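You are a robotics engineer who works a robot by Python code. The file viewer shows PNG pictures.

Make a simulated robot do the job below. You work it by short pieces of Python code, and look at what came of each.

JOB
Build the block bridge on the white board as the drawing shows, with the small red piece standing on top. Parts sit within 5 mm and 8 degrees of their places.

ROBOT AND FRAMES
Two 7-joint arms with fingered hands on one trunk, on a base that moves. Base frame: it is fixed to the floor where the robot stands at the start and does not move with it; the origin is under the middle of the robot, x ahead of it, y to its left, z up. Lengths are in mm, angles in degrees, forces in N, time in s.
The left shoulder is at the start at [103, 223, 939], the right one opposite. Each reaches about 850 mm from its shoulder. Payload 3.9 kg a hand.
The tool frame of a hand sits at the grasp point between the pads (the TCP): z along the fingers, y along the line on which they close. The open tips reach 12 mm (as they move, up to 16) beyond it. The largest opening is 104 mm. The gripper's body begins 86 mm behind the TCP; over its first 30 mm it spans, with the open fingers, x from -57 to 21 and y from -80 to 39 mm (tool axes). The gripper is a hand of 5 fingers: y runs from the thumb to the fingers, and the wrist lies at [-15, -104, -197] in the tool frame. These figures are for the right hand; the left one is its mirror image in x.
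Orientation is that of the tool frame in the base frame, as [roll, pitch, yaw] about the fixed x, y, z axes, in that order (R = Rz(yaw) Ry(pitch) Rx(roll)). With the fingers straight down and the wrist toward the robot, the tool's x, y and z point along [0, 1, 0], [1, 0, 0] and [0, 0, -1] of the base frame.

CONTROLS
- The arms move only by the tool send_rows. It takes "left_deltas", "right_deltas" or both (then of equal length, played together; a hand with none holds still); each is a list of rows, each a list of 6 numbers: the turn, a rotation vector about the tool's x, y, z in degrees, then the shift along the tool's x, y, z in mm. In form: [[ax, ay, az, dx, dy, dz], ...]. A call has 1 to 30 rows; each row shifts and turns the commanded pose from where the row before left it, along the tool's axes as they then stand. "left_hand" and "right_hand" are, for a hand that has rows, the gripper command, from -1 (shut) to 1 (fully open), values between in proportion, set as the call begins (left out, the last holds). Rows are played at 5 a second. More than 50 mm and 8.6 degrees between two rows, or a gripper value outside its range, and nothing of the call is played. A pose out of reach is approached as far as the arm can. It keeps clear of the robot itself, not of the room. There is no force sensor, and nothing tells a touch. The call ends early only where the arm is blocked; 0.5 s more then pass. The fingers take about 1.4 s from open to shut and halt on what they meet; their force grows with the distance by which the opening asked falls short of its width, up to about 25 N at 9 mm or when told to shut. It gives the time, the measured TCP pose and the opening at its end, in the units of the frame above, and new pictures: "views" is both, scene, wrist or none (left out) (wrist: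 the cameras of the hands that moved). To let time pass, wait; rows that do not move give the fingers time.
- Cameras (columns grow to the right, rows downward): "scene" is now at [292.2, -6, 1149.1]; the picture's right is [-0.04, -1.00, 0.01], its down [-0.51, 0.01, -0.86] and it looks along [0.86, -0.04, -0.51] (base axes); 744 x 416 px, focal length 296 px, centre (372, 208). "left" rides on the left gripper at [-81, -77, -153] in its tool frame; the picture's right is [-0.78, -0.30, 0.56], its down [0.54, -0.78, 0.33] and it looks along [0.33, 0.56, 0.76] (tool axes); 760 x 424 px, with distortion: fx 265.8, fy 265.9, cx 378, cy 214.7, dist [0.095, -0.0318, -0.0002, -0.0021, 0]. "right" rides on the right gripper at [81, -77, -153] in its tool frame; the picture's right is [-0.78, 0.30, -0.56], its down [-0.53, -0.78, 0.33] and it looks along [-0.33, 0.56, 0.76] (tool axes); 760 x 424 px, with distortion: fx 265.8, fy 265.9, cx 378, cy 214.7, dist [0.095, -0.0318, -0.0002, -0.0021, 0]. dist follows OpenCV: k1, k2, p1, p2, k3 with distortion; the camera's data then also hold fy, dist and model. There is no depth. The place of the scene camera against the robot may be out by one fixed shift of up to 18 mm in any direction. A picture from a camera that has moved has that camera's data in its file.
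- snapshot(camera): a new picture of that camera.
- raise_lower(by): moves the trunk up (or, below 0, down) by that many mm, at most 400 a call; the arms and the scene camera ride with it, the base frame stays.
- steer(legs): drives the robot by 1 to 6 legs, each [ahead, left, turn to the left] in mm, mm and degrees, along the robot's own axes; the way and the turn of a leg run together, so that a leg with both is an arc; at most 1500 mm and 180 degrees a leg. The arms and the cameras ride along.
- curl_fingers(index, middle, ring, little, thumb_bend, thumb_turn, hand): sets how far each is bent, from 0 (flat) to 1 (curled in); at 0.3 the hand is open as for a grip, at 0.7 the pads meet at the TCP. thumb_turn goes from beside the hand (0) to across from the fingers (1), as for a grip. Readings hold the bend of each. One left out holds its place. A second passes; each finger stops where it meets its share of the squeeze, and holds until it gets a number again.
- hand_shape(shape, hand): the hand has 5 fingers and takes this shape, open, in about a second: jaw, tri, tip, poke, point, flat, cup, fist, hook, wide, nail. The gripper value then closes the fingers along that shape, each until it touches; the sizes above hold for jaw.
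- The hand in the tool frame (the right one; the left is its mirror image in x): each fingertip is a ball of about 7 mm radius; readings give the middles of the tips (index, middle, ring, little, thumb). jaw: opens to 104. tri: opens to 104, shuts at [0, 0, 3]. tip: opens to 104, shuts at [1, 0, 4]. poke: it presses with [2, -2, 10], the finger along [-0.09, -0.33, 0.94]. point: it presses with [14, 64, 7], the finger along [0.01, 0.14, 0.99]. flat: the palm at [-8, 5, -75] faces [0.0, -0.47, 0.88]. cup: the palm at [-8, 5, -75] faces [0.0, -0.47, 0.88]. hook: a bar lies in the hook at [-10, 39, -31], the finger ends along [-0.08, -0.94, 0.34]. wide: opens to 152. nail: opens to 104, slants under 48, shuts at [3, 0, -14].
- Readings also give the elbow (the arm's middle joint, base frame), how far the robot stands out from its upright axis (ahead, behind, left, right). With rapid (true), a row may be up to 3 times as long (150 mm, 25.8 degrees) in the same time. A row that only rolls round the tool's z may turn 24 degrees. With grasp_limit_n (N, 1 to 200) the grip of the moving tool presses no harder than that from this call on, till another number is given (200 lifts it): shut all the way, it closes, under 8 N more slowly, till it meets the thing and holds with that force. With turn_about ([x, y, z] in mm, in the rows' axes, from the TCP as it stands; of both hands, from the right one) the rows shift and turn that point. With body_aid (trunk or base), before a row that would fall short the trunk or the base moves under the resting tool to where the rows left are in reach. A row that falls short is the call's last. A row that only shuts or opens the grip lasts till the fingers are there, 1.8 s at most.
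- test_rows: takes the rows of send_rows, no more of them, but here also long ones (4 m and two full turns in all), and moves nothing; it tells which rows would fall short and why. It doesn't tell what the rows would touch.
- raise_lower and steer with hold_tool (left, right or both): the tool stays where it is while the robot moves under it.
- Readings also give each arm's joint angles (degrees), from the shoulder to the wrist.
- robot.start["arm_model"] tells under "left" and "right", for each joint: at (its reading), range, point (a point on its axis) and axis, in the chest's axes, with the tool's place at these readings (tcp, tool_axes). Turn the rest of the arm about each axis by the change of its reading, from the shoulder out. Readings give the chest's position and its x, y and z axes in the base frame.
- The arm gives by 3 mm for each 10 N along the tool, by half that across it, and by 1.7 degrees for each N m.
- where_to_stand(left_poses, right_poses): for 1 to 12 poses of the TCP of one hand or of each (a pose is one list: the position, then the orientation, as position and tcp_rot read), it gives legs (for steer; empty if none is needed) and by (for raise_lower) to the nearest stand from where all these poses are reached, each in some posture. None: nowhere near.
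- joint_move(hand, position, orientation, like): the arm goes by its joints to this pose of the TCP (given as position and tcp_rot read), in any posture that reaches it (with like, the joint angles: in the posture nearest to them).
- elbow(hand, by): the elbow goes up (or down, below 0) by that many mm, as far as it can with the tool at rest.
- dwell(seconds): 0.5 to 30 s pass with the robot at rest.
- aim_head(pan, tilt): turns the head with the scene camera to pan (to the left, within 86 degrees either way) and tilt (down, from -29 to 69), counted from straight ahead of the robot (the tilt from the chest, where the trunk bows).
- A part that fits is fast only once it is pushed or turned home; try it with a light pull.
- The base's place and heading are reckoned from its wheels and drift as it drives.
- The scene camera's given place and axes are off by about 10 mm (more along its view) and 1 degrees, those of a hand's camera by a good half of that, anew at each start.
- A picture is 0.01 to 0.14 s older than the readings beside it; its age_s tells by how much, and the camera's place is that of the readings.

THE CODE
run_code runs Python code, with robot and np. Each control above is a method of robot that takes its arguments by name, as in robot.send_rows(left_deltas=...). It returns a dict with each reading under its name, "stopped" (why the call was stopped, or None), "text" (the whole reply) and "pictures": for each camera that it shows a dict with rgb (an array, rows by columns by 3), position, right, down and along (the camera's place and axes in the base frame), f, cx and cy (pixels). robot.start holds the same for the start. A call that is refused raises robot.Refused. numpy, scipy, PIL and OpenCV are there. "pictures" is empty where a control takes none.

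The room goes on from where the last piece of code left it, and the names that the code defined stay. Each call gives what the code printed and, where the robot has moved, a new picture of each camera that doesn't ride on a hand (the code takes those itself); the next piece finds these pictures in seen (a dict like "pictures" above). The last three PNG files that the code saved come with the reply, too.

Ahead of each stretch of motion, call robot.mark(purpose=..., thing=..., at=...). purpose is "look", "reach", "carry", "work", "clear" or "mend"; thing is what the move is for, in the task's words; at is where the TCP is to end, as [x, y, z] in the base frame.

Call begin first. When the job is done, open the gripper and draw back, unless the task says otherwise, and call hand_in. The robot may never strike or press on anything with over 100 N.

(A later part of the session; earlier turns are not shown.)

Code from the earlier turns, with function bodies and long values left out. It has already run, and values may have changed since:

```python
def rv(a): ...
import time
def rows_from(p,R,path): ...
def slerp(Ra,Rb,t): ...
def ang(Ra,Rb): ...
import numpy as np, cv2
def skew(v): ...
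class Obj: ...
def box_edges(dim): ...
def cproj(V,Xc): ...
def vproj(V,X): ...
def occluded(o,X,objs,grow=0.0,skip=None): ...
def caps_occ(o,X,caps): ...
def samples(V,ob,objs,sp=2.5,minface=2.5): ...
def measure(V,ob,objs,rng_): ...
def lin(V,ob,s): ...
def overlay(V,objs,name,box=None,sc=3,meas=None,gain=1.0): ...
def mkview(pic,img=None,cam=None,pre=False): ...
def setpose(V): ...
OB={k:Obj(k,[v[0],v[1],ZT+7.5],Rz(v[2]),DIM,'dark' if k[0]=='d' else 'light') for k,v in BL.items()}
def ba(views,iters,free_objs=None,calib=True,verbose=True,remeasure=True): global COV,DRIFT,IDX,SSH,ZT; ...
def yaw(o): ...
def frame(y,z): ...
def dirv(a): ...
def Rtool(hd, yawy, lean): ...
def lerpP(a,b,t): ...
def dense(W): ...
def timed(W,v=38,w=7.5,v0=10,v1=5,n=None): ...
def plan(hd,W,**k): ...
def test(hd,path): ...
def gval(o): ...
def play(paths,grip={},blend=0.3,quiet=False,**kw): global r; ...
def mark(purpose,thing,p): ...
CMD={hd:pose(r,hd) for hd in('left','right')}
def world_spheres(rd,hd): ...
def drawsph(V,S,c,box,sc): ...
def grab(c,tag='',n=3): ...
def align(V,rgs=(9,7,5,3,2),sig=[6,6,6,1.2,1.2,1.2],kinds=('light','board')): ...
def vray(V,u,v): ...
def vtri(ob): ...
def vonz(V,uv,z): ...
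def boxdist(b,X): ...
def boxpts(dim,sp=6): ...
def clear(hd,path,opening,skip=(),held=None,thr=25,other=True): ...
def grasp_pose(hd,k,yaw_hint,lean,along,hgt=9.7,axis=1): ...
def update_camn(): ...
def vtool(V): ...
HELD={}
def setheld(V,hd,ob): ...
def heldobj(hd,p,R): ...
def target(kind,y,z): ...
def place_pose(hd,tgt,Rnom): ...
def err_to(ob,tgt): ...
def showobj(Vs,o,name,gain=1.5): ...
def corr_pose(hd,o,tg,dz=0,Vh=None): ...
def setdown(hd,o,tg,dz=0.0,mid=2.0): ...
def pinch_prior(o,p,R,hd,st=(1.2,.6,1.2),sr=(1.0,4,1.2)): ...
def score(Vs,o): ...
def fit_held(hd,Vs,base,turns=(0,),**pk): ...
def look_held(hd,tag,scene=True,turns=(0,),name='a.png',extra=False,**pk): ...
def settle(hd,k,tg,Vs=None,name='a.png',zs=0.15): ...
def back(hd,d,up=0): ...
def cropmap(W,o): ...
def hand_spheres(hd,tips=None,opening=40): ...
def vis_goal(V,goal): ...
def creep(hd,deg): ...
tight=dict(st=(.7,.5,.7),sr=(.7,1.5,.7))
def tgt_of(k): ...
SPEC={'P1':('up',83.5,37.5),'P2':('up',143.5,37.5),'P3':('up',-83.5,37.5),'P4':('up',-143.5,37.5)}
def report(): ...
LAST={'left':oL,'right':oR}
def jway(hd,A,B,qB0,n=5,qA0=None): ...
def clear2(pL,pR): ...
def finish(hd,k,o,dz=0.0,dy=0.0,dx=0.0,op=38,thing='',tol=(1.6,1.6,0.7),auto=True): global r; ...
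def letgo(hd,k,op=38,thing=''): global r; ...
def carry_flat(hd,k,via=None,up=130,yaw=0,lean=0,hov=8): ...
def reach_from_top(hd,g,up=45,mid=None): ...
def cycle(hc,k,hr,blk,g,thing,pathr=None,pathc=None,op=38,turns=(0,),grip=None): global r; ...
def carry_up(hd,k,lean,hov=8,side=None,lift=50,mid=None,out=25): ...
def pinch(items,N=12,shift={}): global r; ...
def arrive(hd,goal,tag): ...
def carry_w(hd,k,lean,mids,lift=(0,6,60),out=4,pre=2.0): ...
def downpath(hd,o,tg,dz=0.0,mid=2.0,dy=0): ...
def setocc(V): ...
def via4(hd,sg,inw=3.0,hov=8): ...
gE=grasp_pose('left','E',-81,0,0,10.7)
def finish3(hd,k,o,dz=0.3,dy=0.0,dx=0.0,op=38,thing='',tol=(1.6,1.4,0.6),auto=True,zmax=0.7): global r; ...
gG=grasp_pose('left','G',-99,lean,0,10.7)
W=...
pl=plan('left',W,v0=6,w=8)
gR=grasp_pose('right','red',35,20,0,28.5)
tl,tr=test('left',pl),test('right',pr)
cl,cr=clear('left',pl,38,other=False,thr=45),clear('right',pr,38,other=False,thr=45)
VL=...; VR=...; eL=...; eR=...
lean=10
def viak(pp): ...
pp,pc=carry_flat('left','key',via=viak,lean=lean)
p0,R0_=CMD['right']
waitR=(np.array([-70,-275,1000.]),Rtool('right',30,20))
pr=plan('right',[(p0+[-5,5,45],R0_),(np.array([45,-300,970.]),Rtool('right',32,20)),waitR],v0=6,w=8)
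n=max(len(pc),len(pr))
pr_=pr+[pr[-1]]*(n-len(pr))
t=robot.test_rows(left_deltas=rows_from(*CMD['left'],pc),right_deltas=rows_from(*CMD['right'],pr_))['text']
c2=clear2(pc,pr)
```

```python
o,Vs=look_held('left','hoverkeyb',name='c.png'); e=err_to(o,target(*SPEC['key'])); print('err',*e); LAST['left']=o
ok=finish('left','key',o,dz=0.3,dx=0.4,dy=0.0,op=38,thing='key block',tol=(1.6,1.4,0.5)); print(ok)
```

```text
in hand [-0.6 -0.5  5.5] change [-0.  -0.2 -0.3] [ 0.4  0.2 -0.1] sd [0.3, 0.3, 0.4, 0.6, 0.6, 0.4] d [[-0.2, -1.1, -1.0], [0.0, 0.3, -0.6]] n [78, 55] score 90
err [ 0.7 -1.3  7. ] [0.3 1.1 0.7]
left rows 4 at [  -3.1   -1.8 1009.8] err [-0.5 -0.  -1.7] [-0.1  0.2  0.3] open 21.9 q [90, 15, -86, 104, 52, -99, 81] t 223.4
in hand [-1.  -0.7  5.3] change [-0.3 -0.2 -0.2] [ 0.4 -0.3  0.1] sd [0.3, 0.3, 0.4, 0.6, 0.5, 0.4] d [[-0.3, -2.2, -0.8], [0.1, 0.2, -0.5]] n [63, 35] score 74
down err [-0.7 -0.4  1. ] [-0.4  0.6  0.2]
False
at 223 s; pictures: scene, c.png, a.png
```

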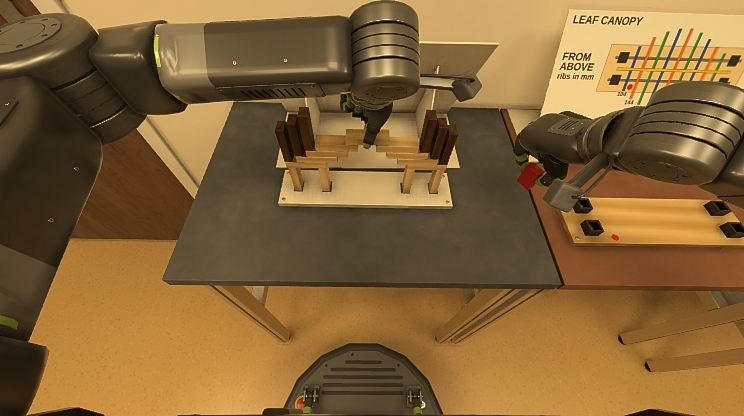

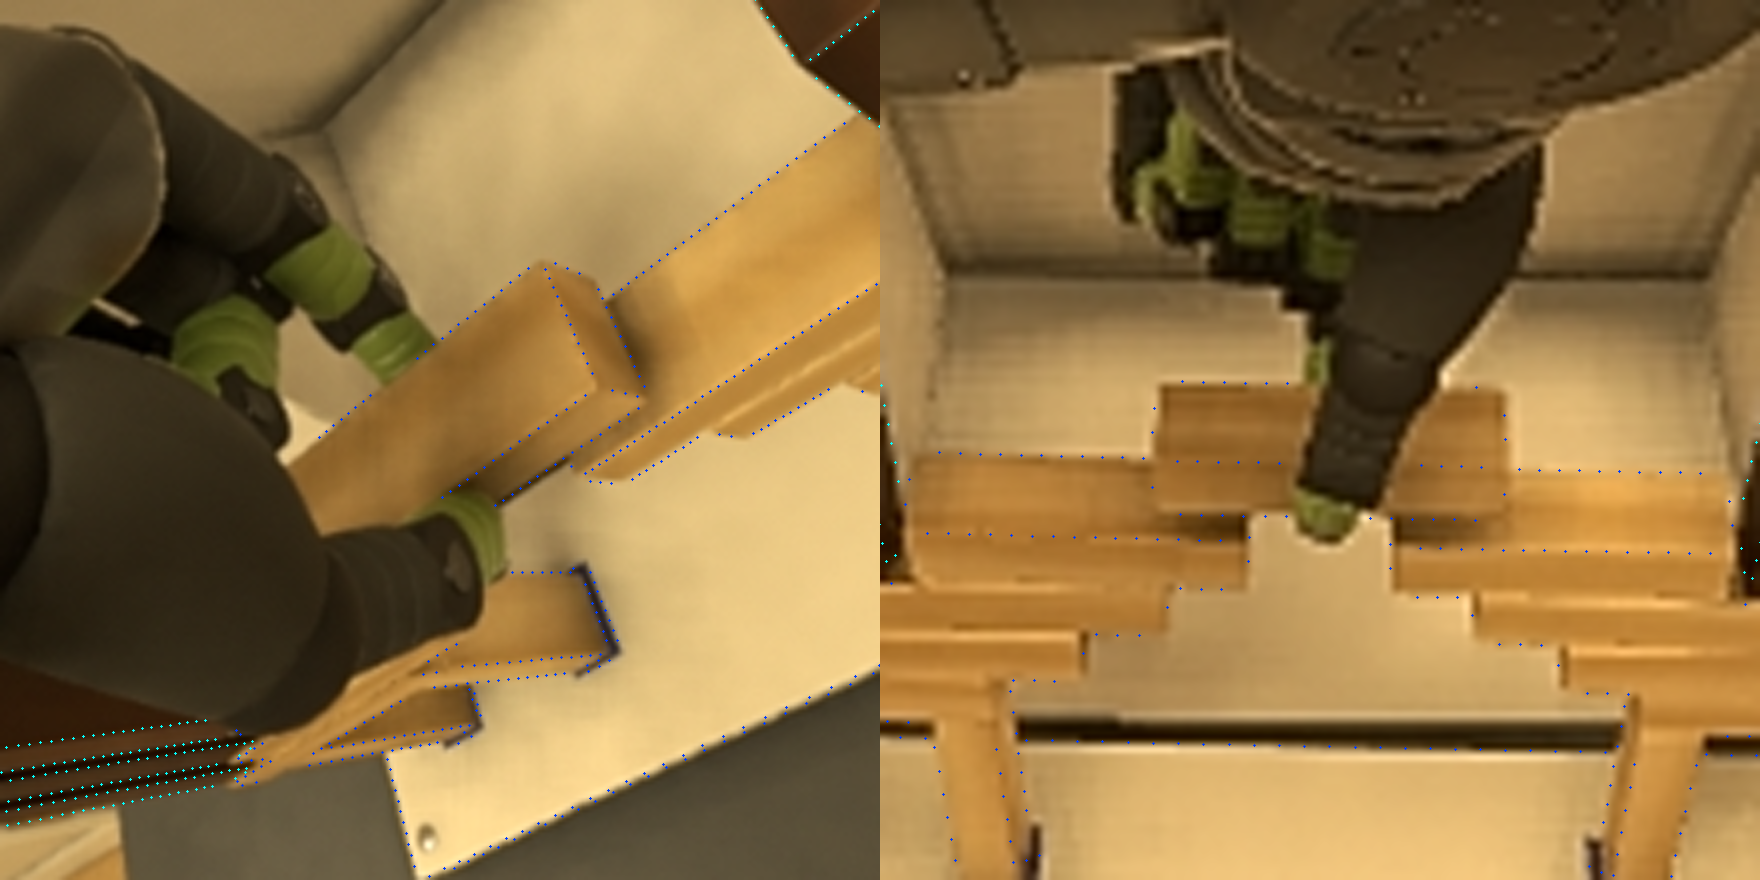

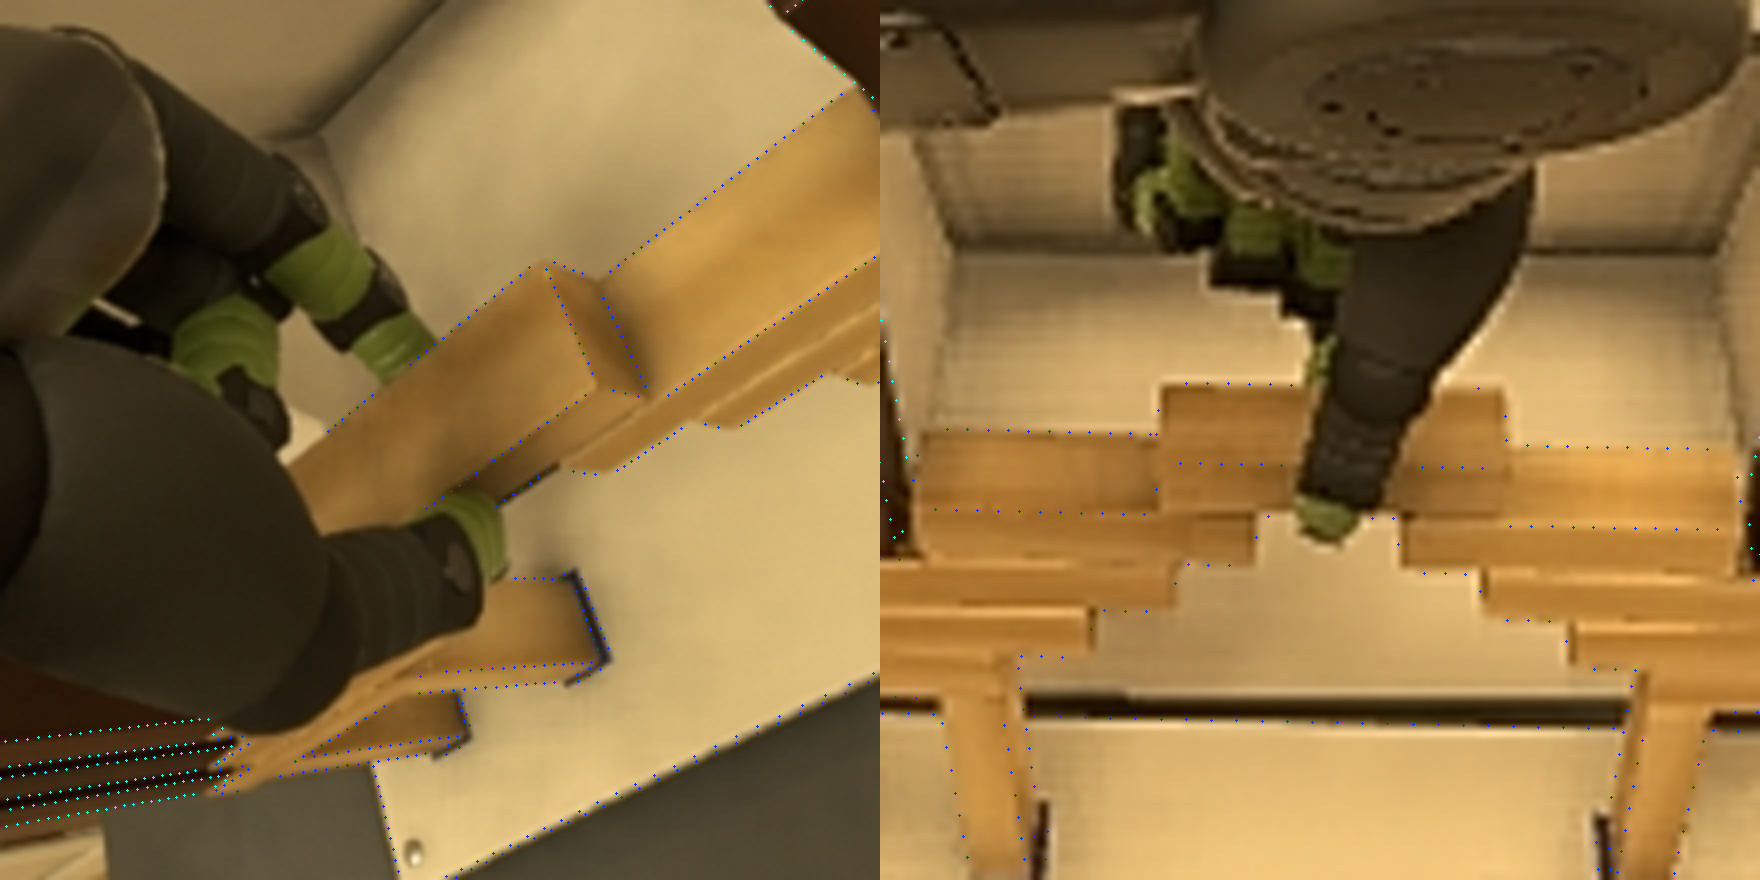

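```python
r=play({'left':[(CMD['left'][0]+[0.4,0.2,-0.65],CMD['left'][1])]},blend=0); time.sleep(0.5)
o,Vs=look_held('left','downkey2',name='a.png',**tight); e,er=err_to(o,target(*SPEC['key'])); print(e,er); LAST['left']=o
if e[2]<1.0: letgo('left','key',38,'key block'); report()
```

```text
left rows 1 at [  -2.1   -2.6 1009.9] err [ 0.1 -1.  -0.9] [-0.1  0.2  0.3] open 21.9 q [90, 15, -86, 104, 52, -99, 81] t 223.9
in hand [-1.  -0.8  5.2] change [-0.  -0.1 -0.1] [0.2 1.1 0.2] sd [0.3, 0.3, 0.4, 0.5, 0.5, 0.4] d [[0.2, -1.4, -0.3], [0.1, 0.3, -0.5]] n [69, 43] score 87
[ 0.4 -0.2 -0.1] [0.7 0.8 0. ]
left rows 1 at [  -2.2   -2.7 1009.9] err [ 0.1 -1.1 -0.9] [-0.1  0.2  0.3] open 38.7 q [90, 15, -86, 104, 52, -99, 81] t 225.5
key placed err [ 0.4 -0.6 -0. ] [ 0.1 -0.  -0.3] sd [0.1, 0.2, 0.1, 0.2, 0.2, 0.3] score 96 of [93, 38]
P1 [-0.4  1.4  0.1] [ 0.2  0.  -1. ] | P2 [-0.  -0.7  0.2] [-0.1 -0.1 -0.5] | P3 [-0.7 -1.3 -0. ] [0.  0.  0.2] | P4 [-0.3  1.2 -0. ] [ 0.1  0.  -0.3] | L1 [-1.6  0.7 -0. ] [ 0.  -0.2  0. ] | L2 [-1.2 -0.6 -0. ] [ 0.  -0.1  0.3] | L3 [-0.1 -0.9 -0. ] [ 0.1 -0.1  0.2] | L4 [ 0.4  0.2 -0. ] [ 0.1 -0.  -0.1] | WL1 [-0.6  1.4 -0. ] [-0.   0.  -2.3] | WL2 [-0.7 -0.3  0. ] [-0.  -0.   0.1] | WL3 [-0.3 -0.6 -0.1] [ 0.  -0.   0.1] | R1 [-0.5 -0.4  0. ] [ 0.  -0.1  0.2] | R2 [-1.  -0.6 -0. ] [-0.  -0.1  0.6] | R3 [-0.5  0.7 -0. ] [ 0.  -0.1 -0.3] | R4 [-0.5  0.3 -0. ] [ 0.  -0.1  0.5] | WR1 [-0.6 -0.2  0. ] [0.  0.  0.2] | WR2 [-1.  -0.2  0.1] [ 0.  -0.   0.5] | WR3 [0.3 0.2 0. ] [ 0.   0.  -0.6] | key [ 0.4 -0.6 -0. ] [ 0.1 -0.  -0.3] |
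at 225 s; pictures: scene, a.png, b.png
```

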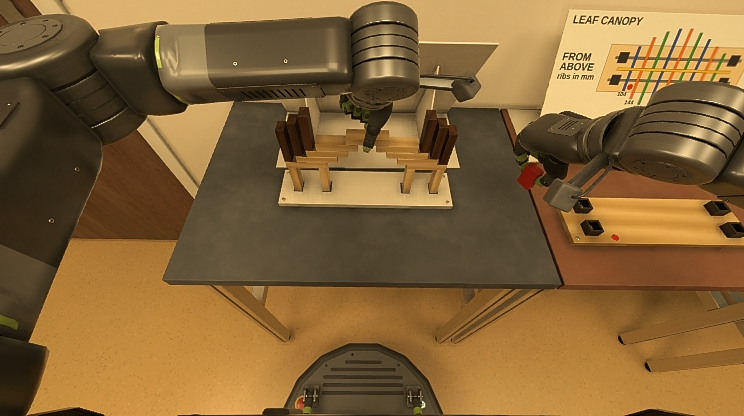

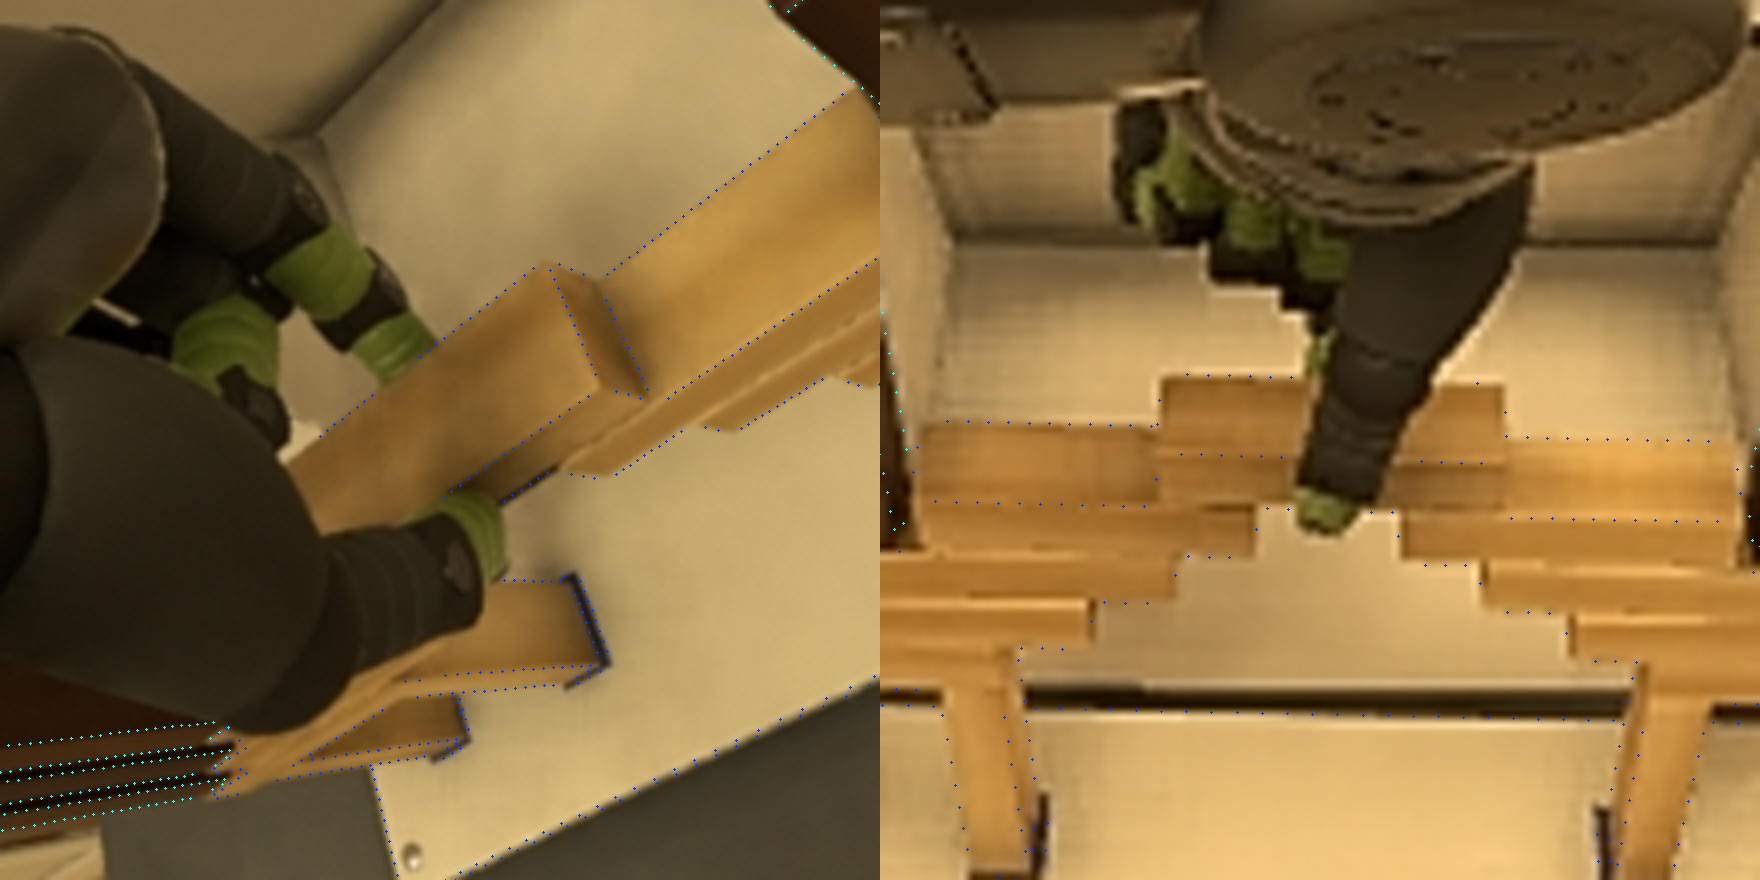

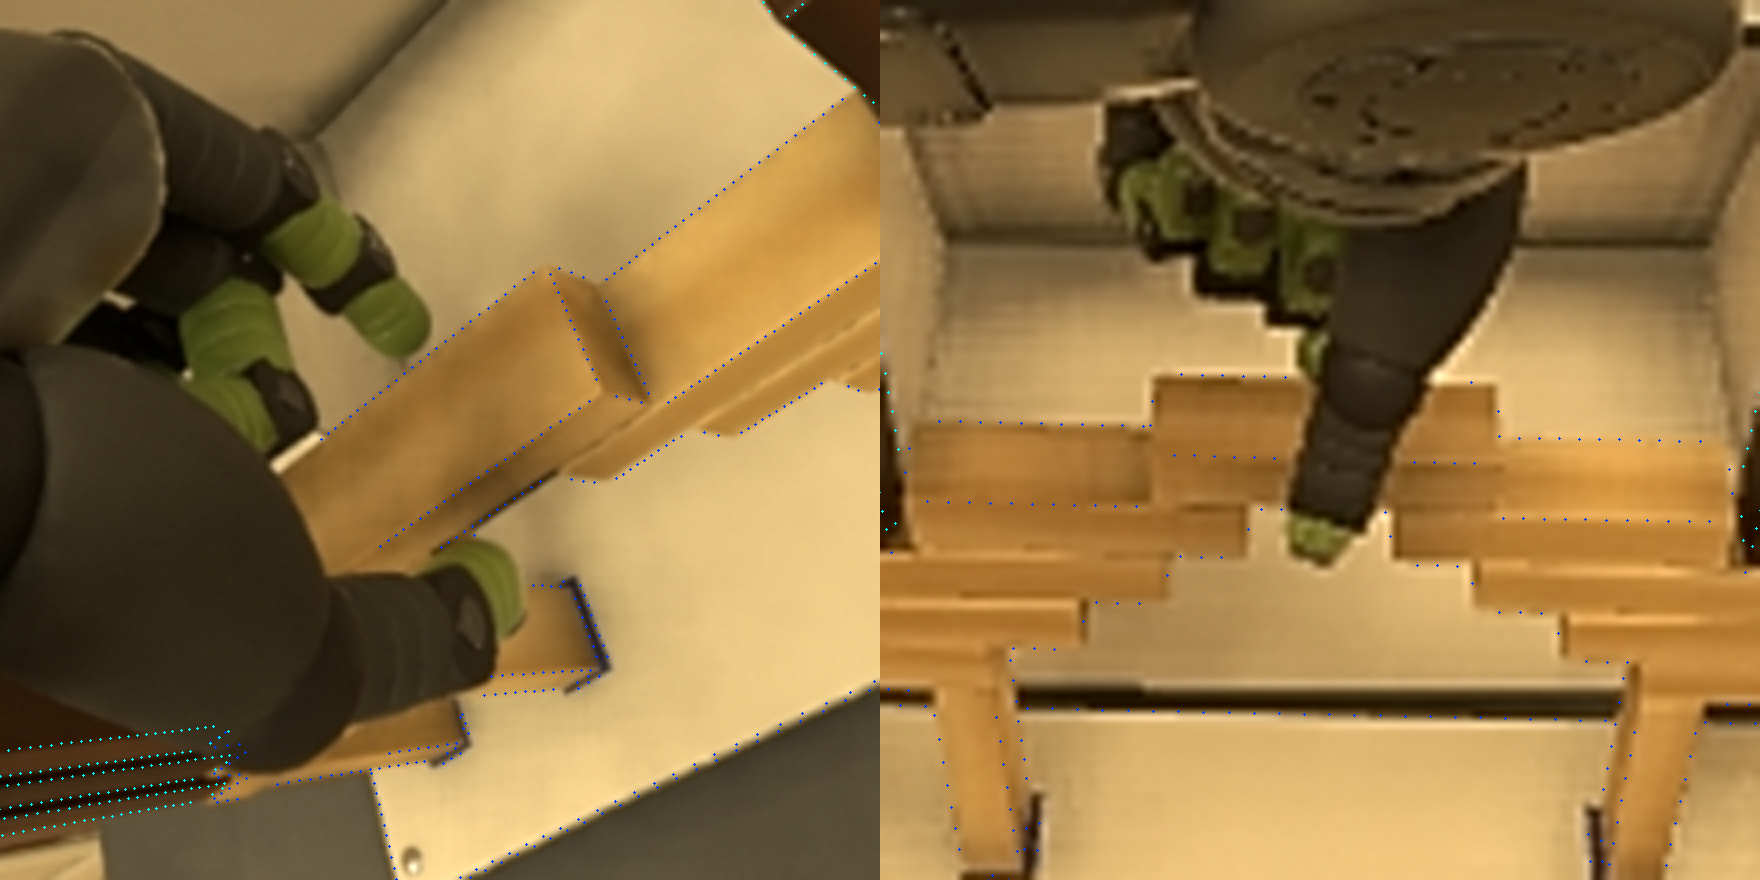

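```python
o,Vs=look_held('right','waitred',name='a.png')
def camuv(hd,P,X):
    s=-1 if hd=='left' else 1
    c=P[0]+P[1]@np.array([81*s,-77,-153.]); ri=P[1]@np.array([-0.78,0.30*s,-0.56*s]); dn=P[1]@np.array([-0.535*s,-0.78,0.33]); al=P[1]@np.array([-0.33*s,0.56,0.76])
    d=X-c; return c.round(0),np.array([378+266*(d@ri)/(d@al),215+266*(d@dn)/(d@al)]).round(0),np.linalg.norm(d).round(0)
Xr=np.array([-3,-2,1011.])
print('E pose',camuv('left',gE,np.array([-3,52,989.])))
for yaw_,pit in [(-40,20),(-50,20),(-60,20),(-50,35),(-60,35),(-35,35)]:
    Rr=Rtool('left',yaw_,0); Rr=Rr@rv(np.radians([-pit,0,0]))
    P=(np.array([-175,165,945.]),Rr); print(yaw_,pit,Rr[:,2].round(2),camuv('left',P,Xr))
```

```text
in hand [ 2.9 -0.6  9.9] change [ 0.2  0.2 -0.1] [-0.1 -0.7  1.2] sd [0.5, 0.3, 0.5, 0.5, 0.6, 0.7] d [[-1.1, 0.8, -2.1], [0.2, 0.1, -0.6]] n [59, 34] score 75
E pose (array([-244.,  165., 1016.]), array([ 73., 234.]), np.float64(267.0))
-40 20 [ 0.3 -0.2 -0.9] (array([-323.,  183., 1062.]), array([338.,  86.]), np.float64(373.0))
-50 20 [ 0.2 -0.3 -0.9] (array([-317.,  208., 1062.]), array([315., 108.]), np.float64(382.0))
-60 20 [ 0.2 -0.3 -0.9] (array([-307.,  232., 1062.]), array([292., 131.]), np.float64(388.0))
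-50 35 [ 0.4 -0.4 -0.8] (array([-334.,  228., 1026.]), array([348., 141.]), np.float64(404.0))
-60 35 [ 0.3 -0.5 -0.8] (array([-321.,  255., 1026.]), array([327., 159.]), np.float64(409.0))
-35 35 [ 0.5 -0.3 -0.8] (array([-345.,  185., 1026.]), array([382., 113.]), np.float64(390.0))
at 225 s; pictures: a.png
```

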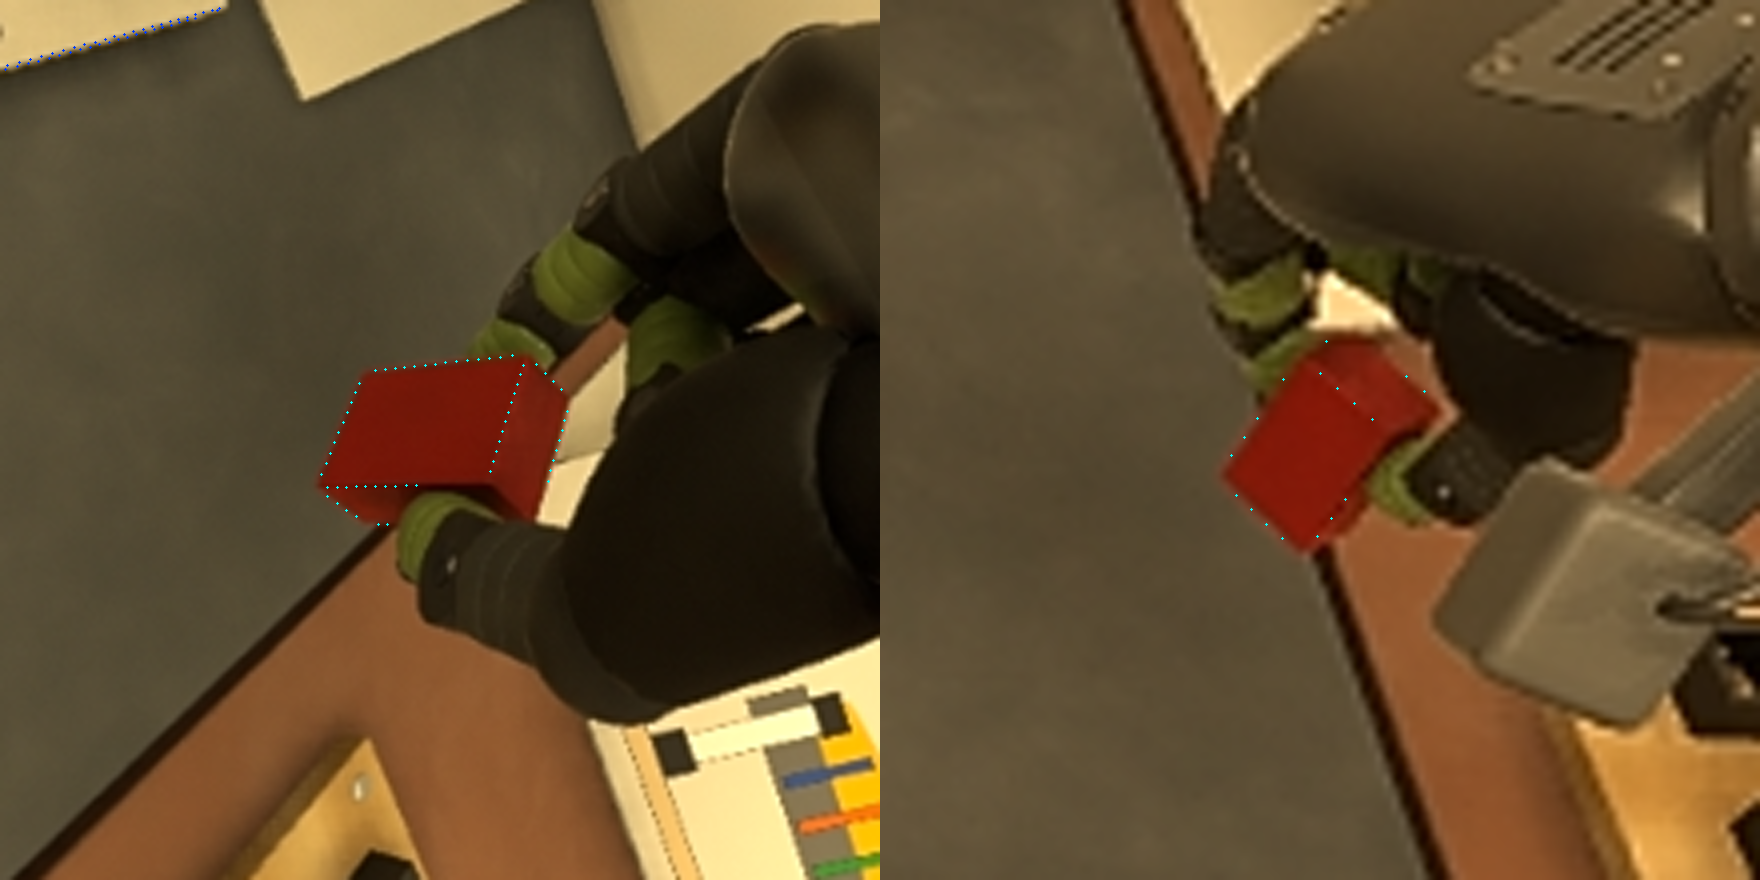

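```python
restL=(np.array([-155,175,955.]),Rtool('left',-48,0)@rv(np.radians([-28,0,0]))); print(camuv('left',restL,Xr))
p0,R0_=CMD['left']
pl=plan('left',[(p0+[0,-3,42],R0_),(np.array([-95,35,1065.]),slerp(R0_,restL[1],.3)),(np.array([-140,125,1010.]),slerp(R0_,restL[1],.75)),restL],v0=6,w=8)
tg=target(*SPEC['top']); pp=place_pose('right',tg,Rtool('right',0,20)); print(pp[0],ang(pp[1],Rtool('right',0,20)))
p0,R0_=CMD['right']
pr=plan('right',[(np.array([-95,-150,1060.]),slerp(R0_,pp[1],.45)),(pp[0]+[-30,-22,48],slerp(R0_,pp[1],.92)),(pp[0]+[-2,-1,26],pp[1]),(pp[0]+[0,0,8],pp[1])],v0=6,w=8)
for dl in (4,6,8,10):
    if clear2(pl,[CMD['right']]*dl+pr)[0]>70: break
prd=[CMD['right']]*dl+pr; n=max(len(pl),len(prd)); pl_=pl+[pl[-1]]*(n-len(pl)); pr_=prd+[prd[-1]]*(n-len(prd))
t=robot.test_rows(left_deltas=rows_from(*CMD['left'],pl_),right_deltas=rows_from(*CMD['right'],pr_))['text']; c2=clear2(pl,prd)
cl=clear('left',pl,38,other=False,thr=50); cr=clear('right',pr,22,held=HELD['right'],other=False,thr=50)
print(dl,len(pl),len(prd),t.split('\n')[0],c2); print(cl); print(cr)
```

```text
(array([-309.,  225., 1054.]), array([354., 119.]), np.float64(383.0))
[  -2.2   -1.2 1041.4] 0.6388863945656678
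4 14 19 left hand would fall short: row 7, 8, 9, 10, 11, 12, 13, 14 (row 7: joint 4 at its end (1 is at the shoulder); short by 19.0 mm and 4.0 degrees; another posture of the arm reaches the last pose; with body_aid the robot looks for a place from which the rows are in reach) (94, 5)
{'L3': (42.7, 'row0.0', 's24'), 'R3': (43.4, 'row0.0', 's24'), 'L4': (20.9, 'row0.0', 's24'), 'R4': (20.7, 'row0.0', 's24'), 'key': (7.3, 'row0.0', 's11')}
{'WR1': (43.6, 'row3.3', 's5'), 'WR2': (39.6, 'row4.3', 's5'), 'WR3': (28.7, 'row6.7', 's11'), 'held-WR2': (41.8, 'row6.7'), 'held-WR1': (49.9, 'row5.7'), 'held-WR3': (34.1, 'row7.3'), 'held-key': (8.0, 'row14.0'), 'held-R4': (24.4, 'row14.0'), 'held-L4': (24.6, 'row14.0'), 'key': (27.5, 'row14.0', 's24'), 'R4': (44.4, 'row14.0', 's24'), 'held-R3': (47.0, 'row14.0'), 'L4': (45.0, 'row14.0', 's24'), 'held-L3': (47.0, 'row14.0')}
at 225 s; pictures: scene
```

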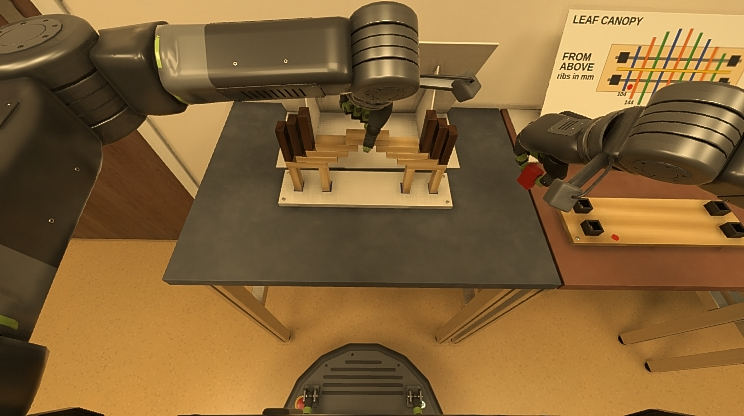

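```python
p0,R0_=CMD['left']; cands=[]
for pos,yw,pit,ln in [((-135,180,930),-65,10,0),((-140,200,935),-65,15,-10),((-130,200,930),-55,15,-10),((-140,220,940),-60,20,-15),((-125,220,940),-50,20,-15)]:
    restL=(np.array(pos,float),Rtool('left',yw,ln)@rv(np.radians([-pit,0,0])))
    pl=plan('left',[(p0+[0,-3,42],R0_),(np.array([-85,30,1060.]),slerp(R0_,restL[1],.3)),(np.array([-125,120,995.]),slerp(R0_,restL[1],.72)),restL],v0=6,w=8)
    t=test('left',pl); print(pos,yw,pit,camuv('left',restL,Xr),len(pl),t[:90],clear('left',pl,38,other=False,thr=60)); cands.append((restL,pl))
```

```text
(-135, 180, 930) -65 10 (array([-252.,  239., 1067.]), array([265.,  92.]), np.float64(351.0)) 15 every row is in reach {'L3': (42.4, 'row0.0', 's24'), 'WL3': (40.5, 'row5.7', 's39'), 'R3': (43.2, 'row0.0', 's24'), 'L4': (20.6, 'row0.0', 's24'), 'R4': (20.5, 'row0.0', 's24'), 'key': (7.2, 'row0.0', 's11'), 'WL2': (46.5, 'row7.0', 's39'), 'WL1': (51.4, 'row8.3', 's39')}
(-140, 200, 935) -65 15 (array([-240.,  279., 1075.]), array([291.,  87.]), np.float64(373.0)) 15 every row is in reach {'L3': (42.7, 'row0.0', 's24'), 'WL3': (37.0, 'row5.7', 's39'), 'R3': (43.4, 'row0.0', 's24'), 'L4': (20.9, 'row0.0', 's24'), 'R4': (20.7, 'row0.0', 's24'), 'key': (7.3, 'row0.0', 's11'), 'WL2': (42.8, 'row6.7', 's39'), 'WL1': (47.6, 'row7.7', 's39')}
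(-130, 200, 930) -55 15 (array([-243.,  260., 1070.]), array([323.,  60.]), np.float64(360.0)) 15 every row is in reach {'L3': (42.3, 'row0.0', 's24'), 'WL3': (39.5, 'row5.3', 's39'), 'R3': (43.1, 'row0.0', 's24'), 'L4': (20.6, 'row0.0', 's24'), 'R4': (20.4, 'row0.0', 's24'), 'key': (7.2, 'row0.0', 's11'), 'WL2': (45.7, 'row6.7', 's39'), 'WL1': (49.9, 'row7.3', 's39')}
(-140, 220, 940) -60 20 (array([-244.,  304., 1074.]), array([333.,  83.]), np.float64(395.0)) 15 every row is in reach {'L3': (42.7, 'row0.0', 's24'), 'WL3': (37.8, 'row5.3', 's39'), 'R3': (43.5, 'row0.0', 's24'), 'L4': (20.9, 'row0.0', 's24'), 'R4': (20.7, 'row0.0', 's24'), 'key': (7.3, 'row0.0', 's11'), 'WL2': (43.8, 'row6.3', 's39'), 'WL1': (48.8, 'row7.0', 's39')}
(-125, 220, 940) -50 20 (array([-242.,  285., 1074.]), array([373.,  64.]), np.float64(379.0)) 15 every row is in reach {'L3': (42.5, 'row0.0', 's24'), 'WL3': (39.8, 'row5.3', 's33'), 'R3': (43.2, 'row0.0', 's24'), 'L4': (20.7, 'row0.0', 's24'), 'R4': (20.5, 'row0.0', 's24'), 'key': (7.2, 'row0.0', 's11'), 'WL2': (47.3, 'row6.3', 's39'), 'WL1': (51.9, 'row7.3', 's39')}
at 225 s; pictures: scene
```

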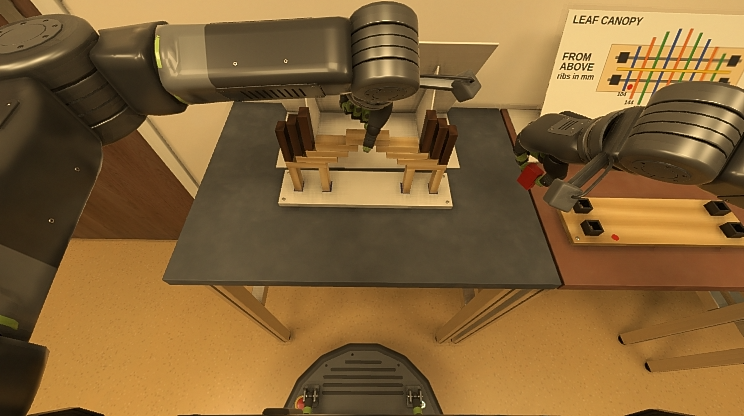

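```python
p0,R0_=CMD['left']
restL=(np.array([-160,215,935.]),Rtool('left',-66,-8)@rv(np.radians([-12,0,0]))); print(camuv('left',restL,Xr))
pl=plan('left',[(p0+[0,-3,42],R0_),(np.array([-88,30,1058.]),slerp(R0_,restL[1],.3)),(np.array([-135,125,990.]),slerp(R0_,restL[1],.72)),restL],v0=6,w=8)
prd=[CMD['right']]*4+pr; n=max(len(pl),len(prd)); pl_=pl+[pl[-1]]*(n-len(pl)); pr_=prd+[prd[-1]]*(n-len(prd))
t=robot.test_rows(left_deltas=rows_from(*CMD['left'],pl_),right_deltas=rows_from(*CMD['right'],pr_))['text']; c2=clear2(pl,prd)
cl=clear('left',pl,38,other=False,thr=50); print(t.split('\n')[0],c2,cl)
if 'short' not in t and c2[0]>60:
    mark('carry','small red piece to the top of the bridge',pp[0]); r=play({'left':pl,'right':prd}); time.sleep(0.5)
    o,Vs=look_held('right','hovertop',name='c.png',extra=True); e=err_to(o,target(*SPEC['top'])); print('err',*e); LAST['right']=o
    showobj([Vs[2]],o,'b.png',1.15)
```

```text
(array([-260.,  288., 1079.]), array([273.,  84.]), np.float64(393.0))
every row is in reach (98, 5) {'L3': (42.2, 'row0.0', 's24'), 'R3': (43.1, 'row0.0', 's24'), 'L4': (20.5, 'row0.0', 's24'), 'R4': (20.3, 'row0.0', 's24'), 'key': (7.1, 'row0.0', 's11'), 'WL3': (40.1, 'row5.7', 's39'), 'WL2': (48.0, 'row6.7', 's39')}
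left rows 16 at [-160.7  214.3  935. ] err [-0.7 -0.7  0. ] [ 0.  -0.   0.1] open 38.7 q [62, 85, -80, 126, 115, -38, -42] t 230.5
right rows 19 at [  -2.7   -2.3 1047.5] err [-0.5 -1.1 -1.9] [ 0.1 -0.2  0.3] open 20.6 q [104, 8, -97, 98, 64, -99, 82] t 230.5
in hand [ 3.9 -1.3  8.4] change [ 1.  -0.7 -1.5] [0.4 0.5 0. ] sd [0.2, 0.2, 0.2, 0.5, 0.4, 0.5] d [[0.1, 0.7, -1.8], [0.1, 0.0, -0.4], [-0.4, -0.0, -0.9]] n [71, 15, 43] score 92
err [-0.4  0.6  7.9] [0.5 0.2 0.2]
at 231 s; pictures: scene, c.png, b.png
```

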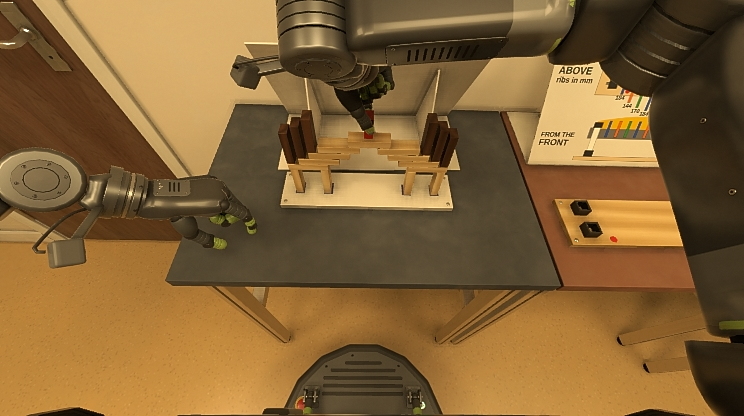

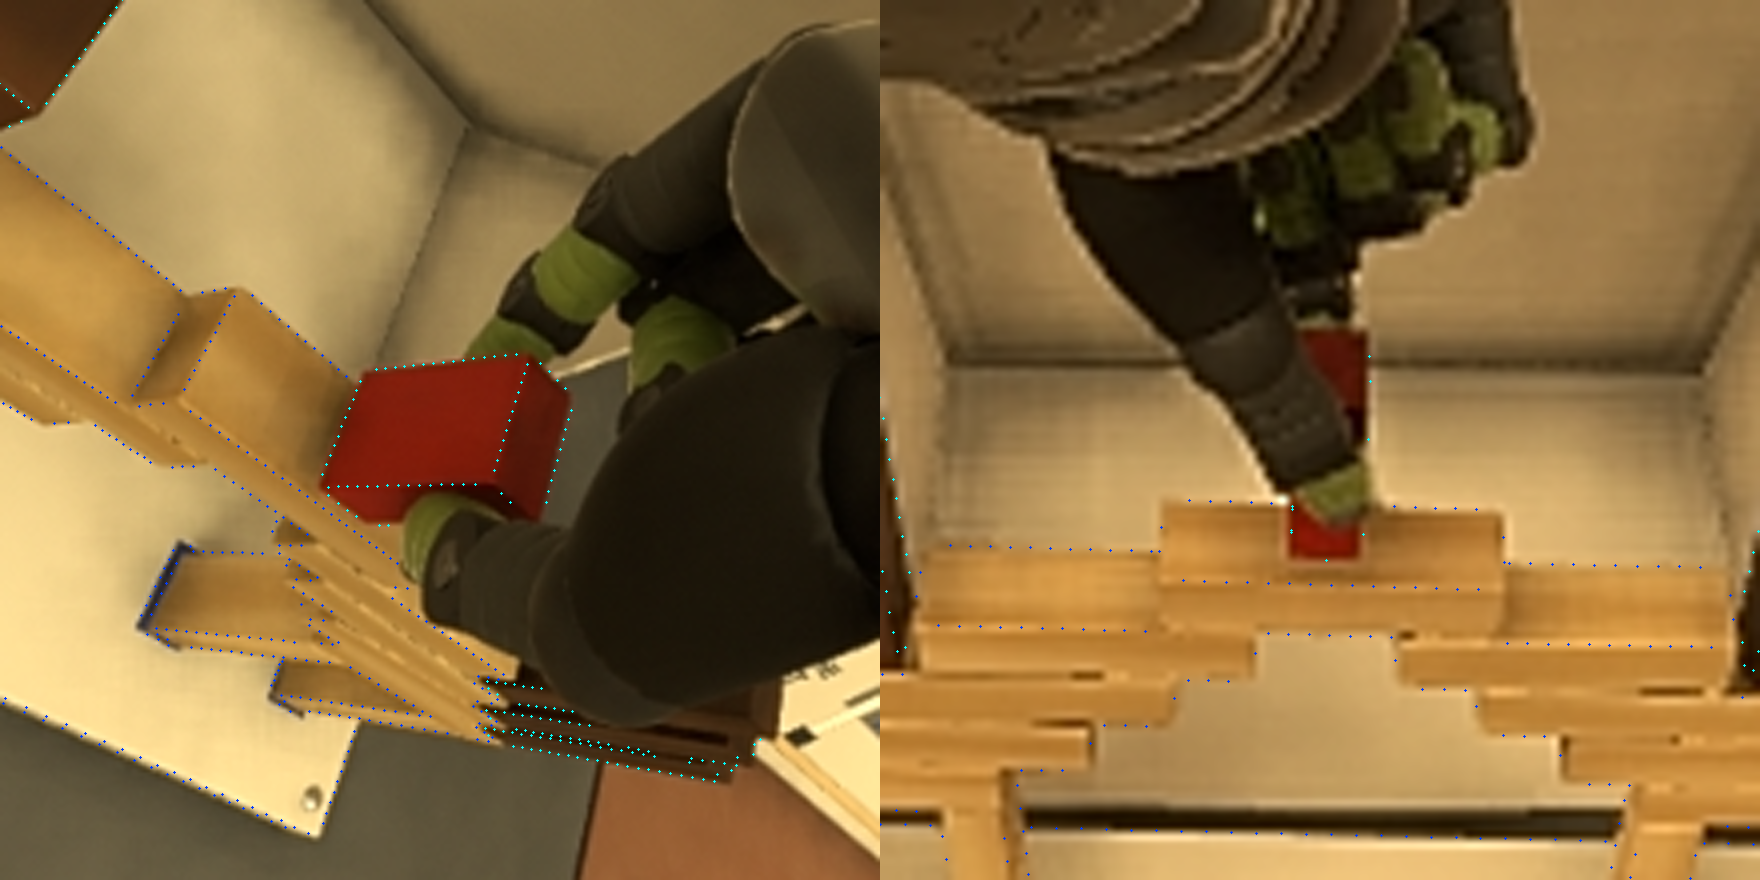

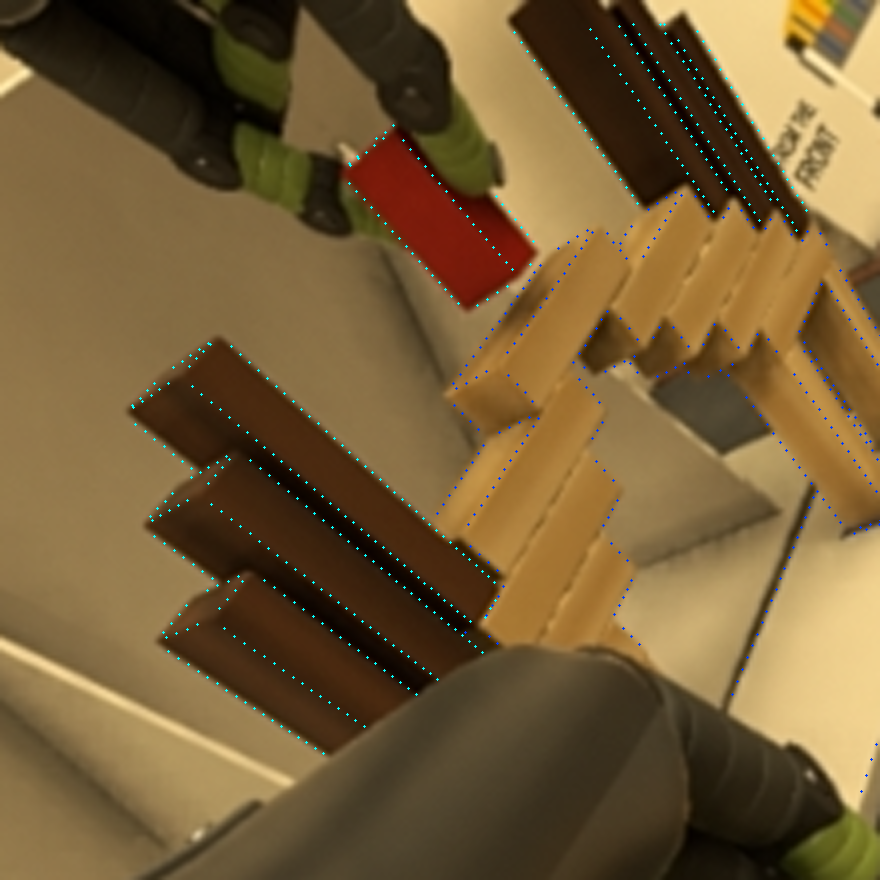

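```python
o,Vs=look_held('right','hovertopb',name='c.png',extra=True); e=err_to(o,target(*SPEC['top'])); print('err',*e); LAST['right']=o
ok=finish3('right','top',o,dz=0.35,dx=0.4,dy=0.0,op=42,thing='small red piece',zmax=0.6); print(ok)
```

```text
in hand [ 4.1 -1.5  8.1] change [ 0.2 -0.2 -0.3] [ 0.  -0.1  0.2] sd [0.2, 0.2, 0.2, 0.5, 0.4, 0.5] d [[0.1, 0.7, -1.8], [0.1, 0.1, -0.4], [-0.5, -0.0, -0.9]] n [70, 15, 44] score 94
err [-0.6  0.9  8.2] [0.4 0.2 0. ]
right rows 4 at [  -1.9   -3.  1040.1] err [-0.6 -0.6 -0.9] [ 0.   0.  -0.2] open 20.7 q [104, 8, -98, 98, 63, -99, 82] t 231.5
in hand [ 4.  -1.5  8.1] change [-0.1  0.   0. ] [-0.2 -0.3  0.1] sd [0.2, 0.2, 0.2, 0.5, 0.4, 0.4] d [[-1.1, 2.3, -0.9], [-0.2, 0.0, -0.4], [-0.5, -0.0, -1.0]] n [71, 13, 44] score 90
down err [-0.2 -0.5  0.1] [-0.5 -0.1 -0.5]
right rows 1 at [  -1.9   -3.  1040. ] err [-0.6 -0.6 -1. ] [ 0.   0.  -0.2] open 42.0 q [104, 8, -98, 98, 63, -99, 82] t 233.2
top placed err [ 0.5 -1.1 -0. ] [-0.  -0.1  0.4] sd [0.2, 0.2, 0.1, 0.2, 0.2, 0.8] score 55 of [90, 9]
True
at 233 s; pictures: scene, a.png, c.png, b.png
```

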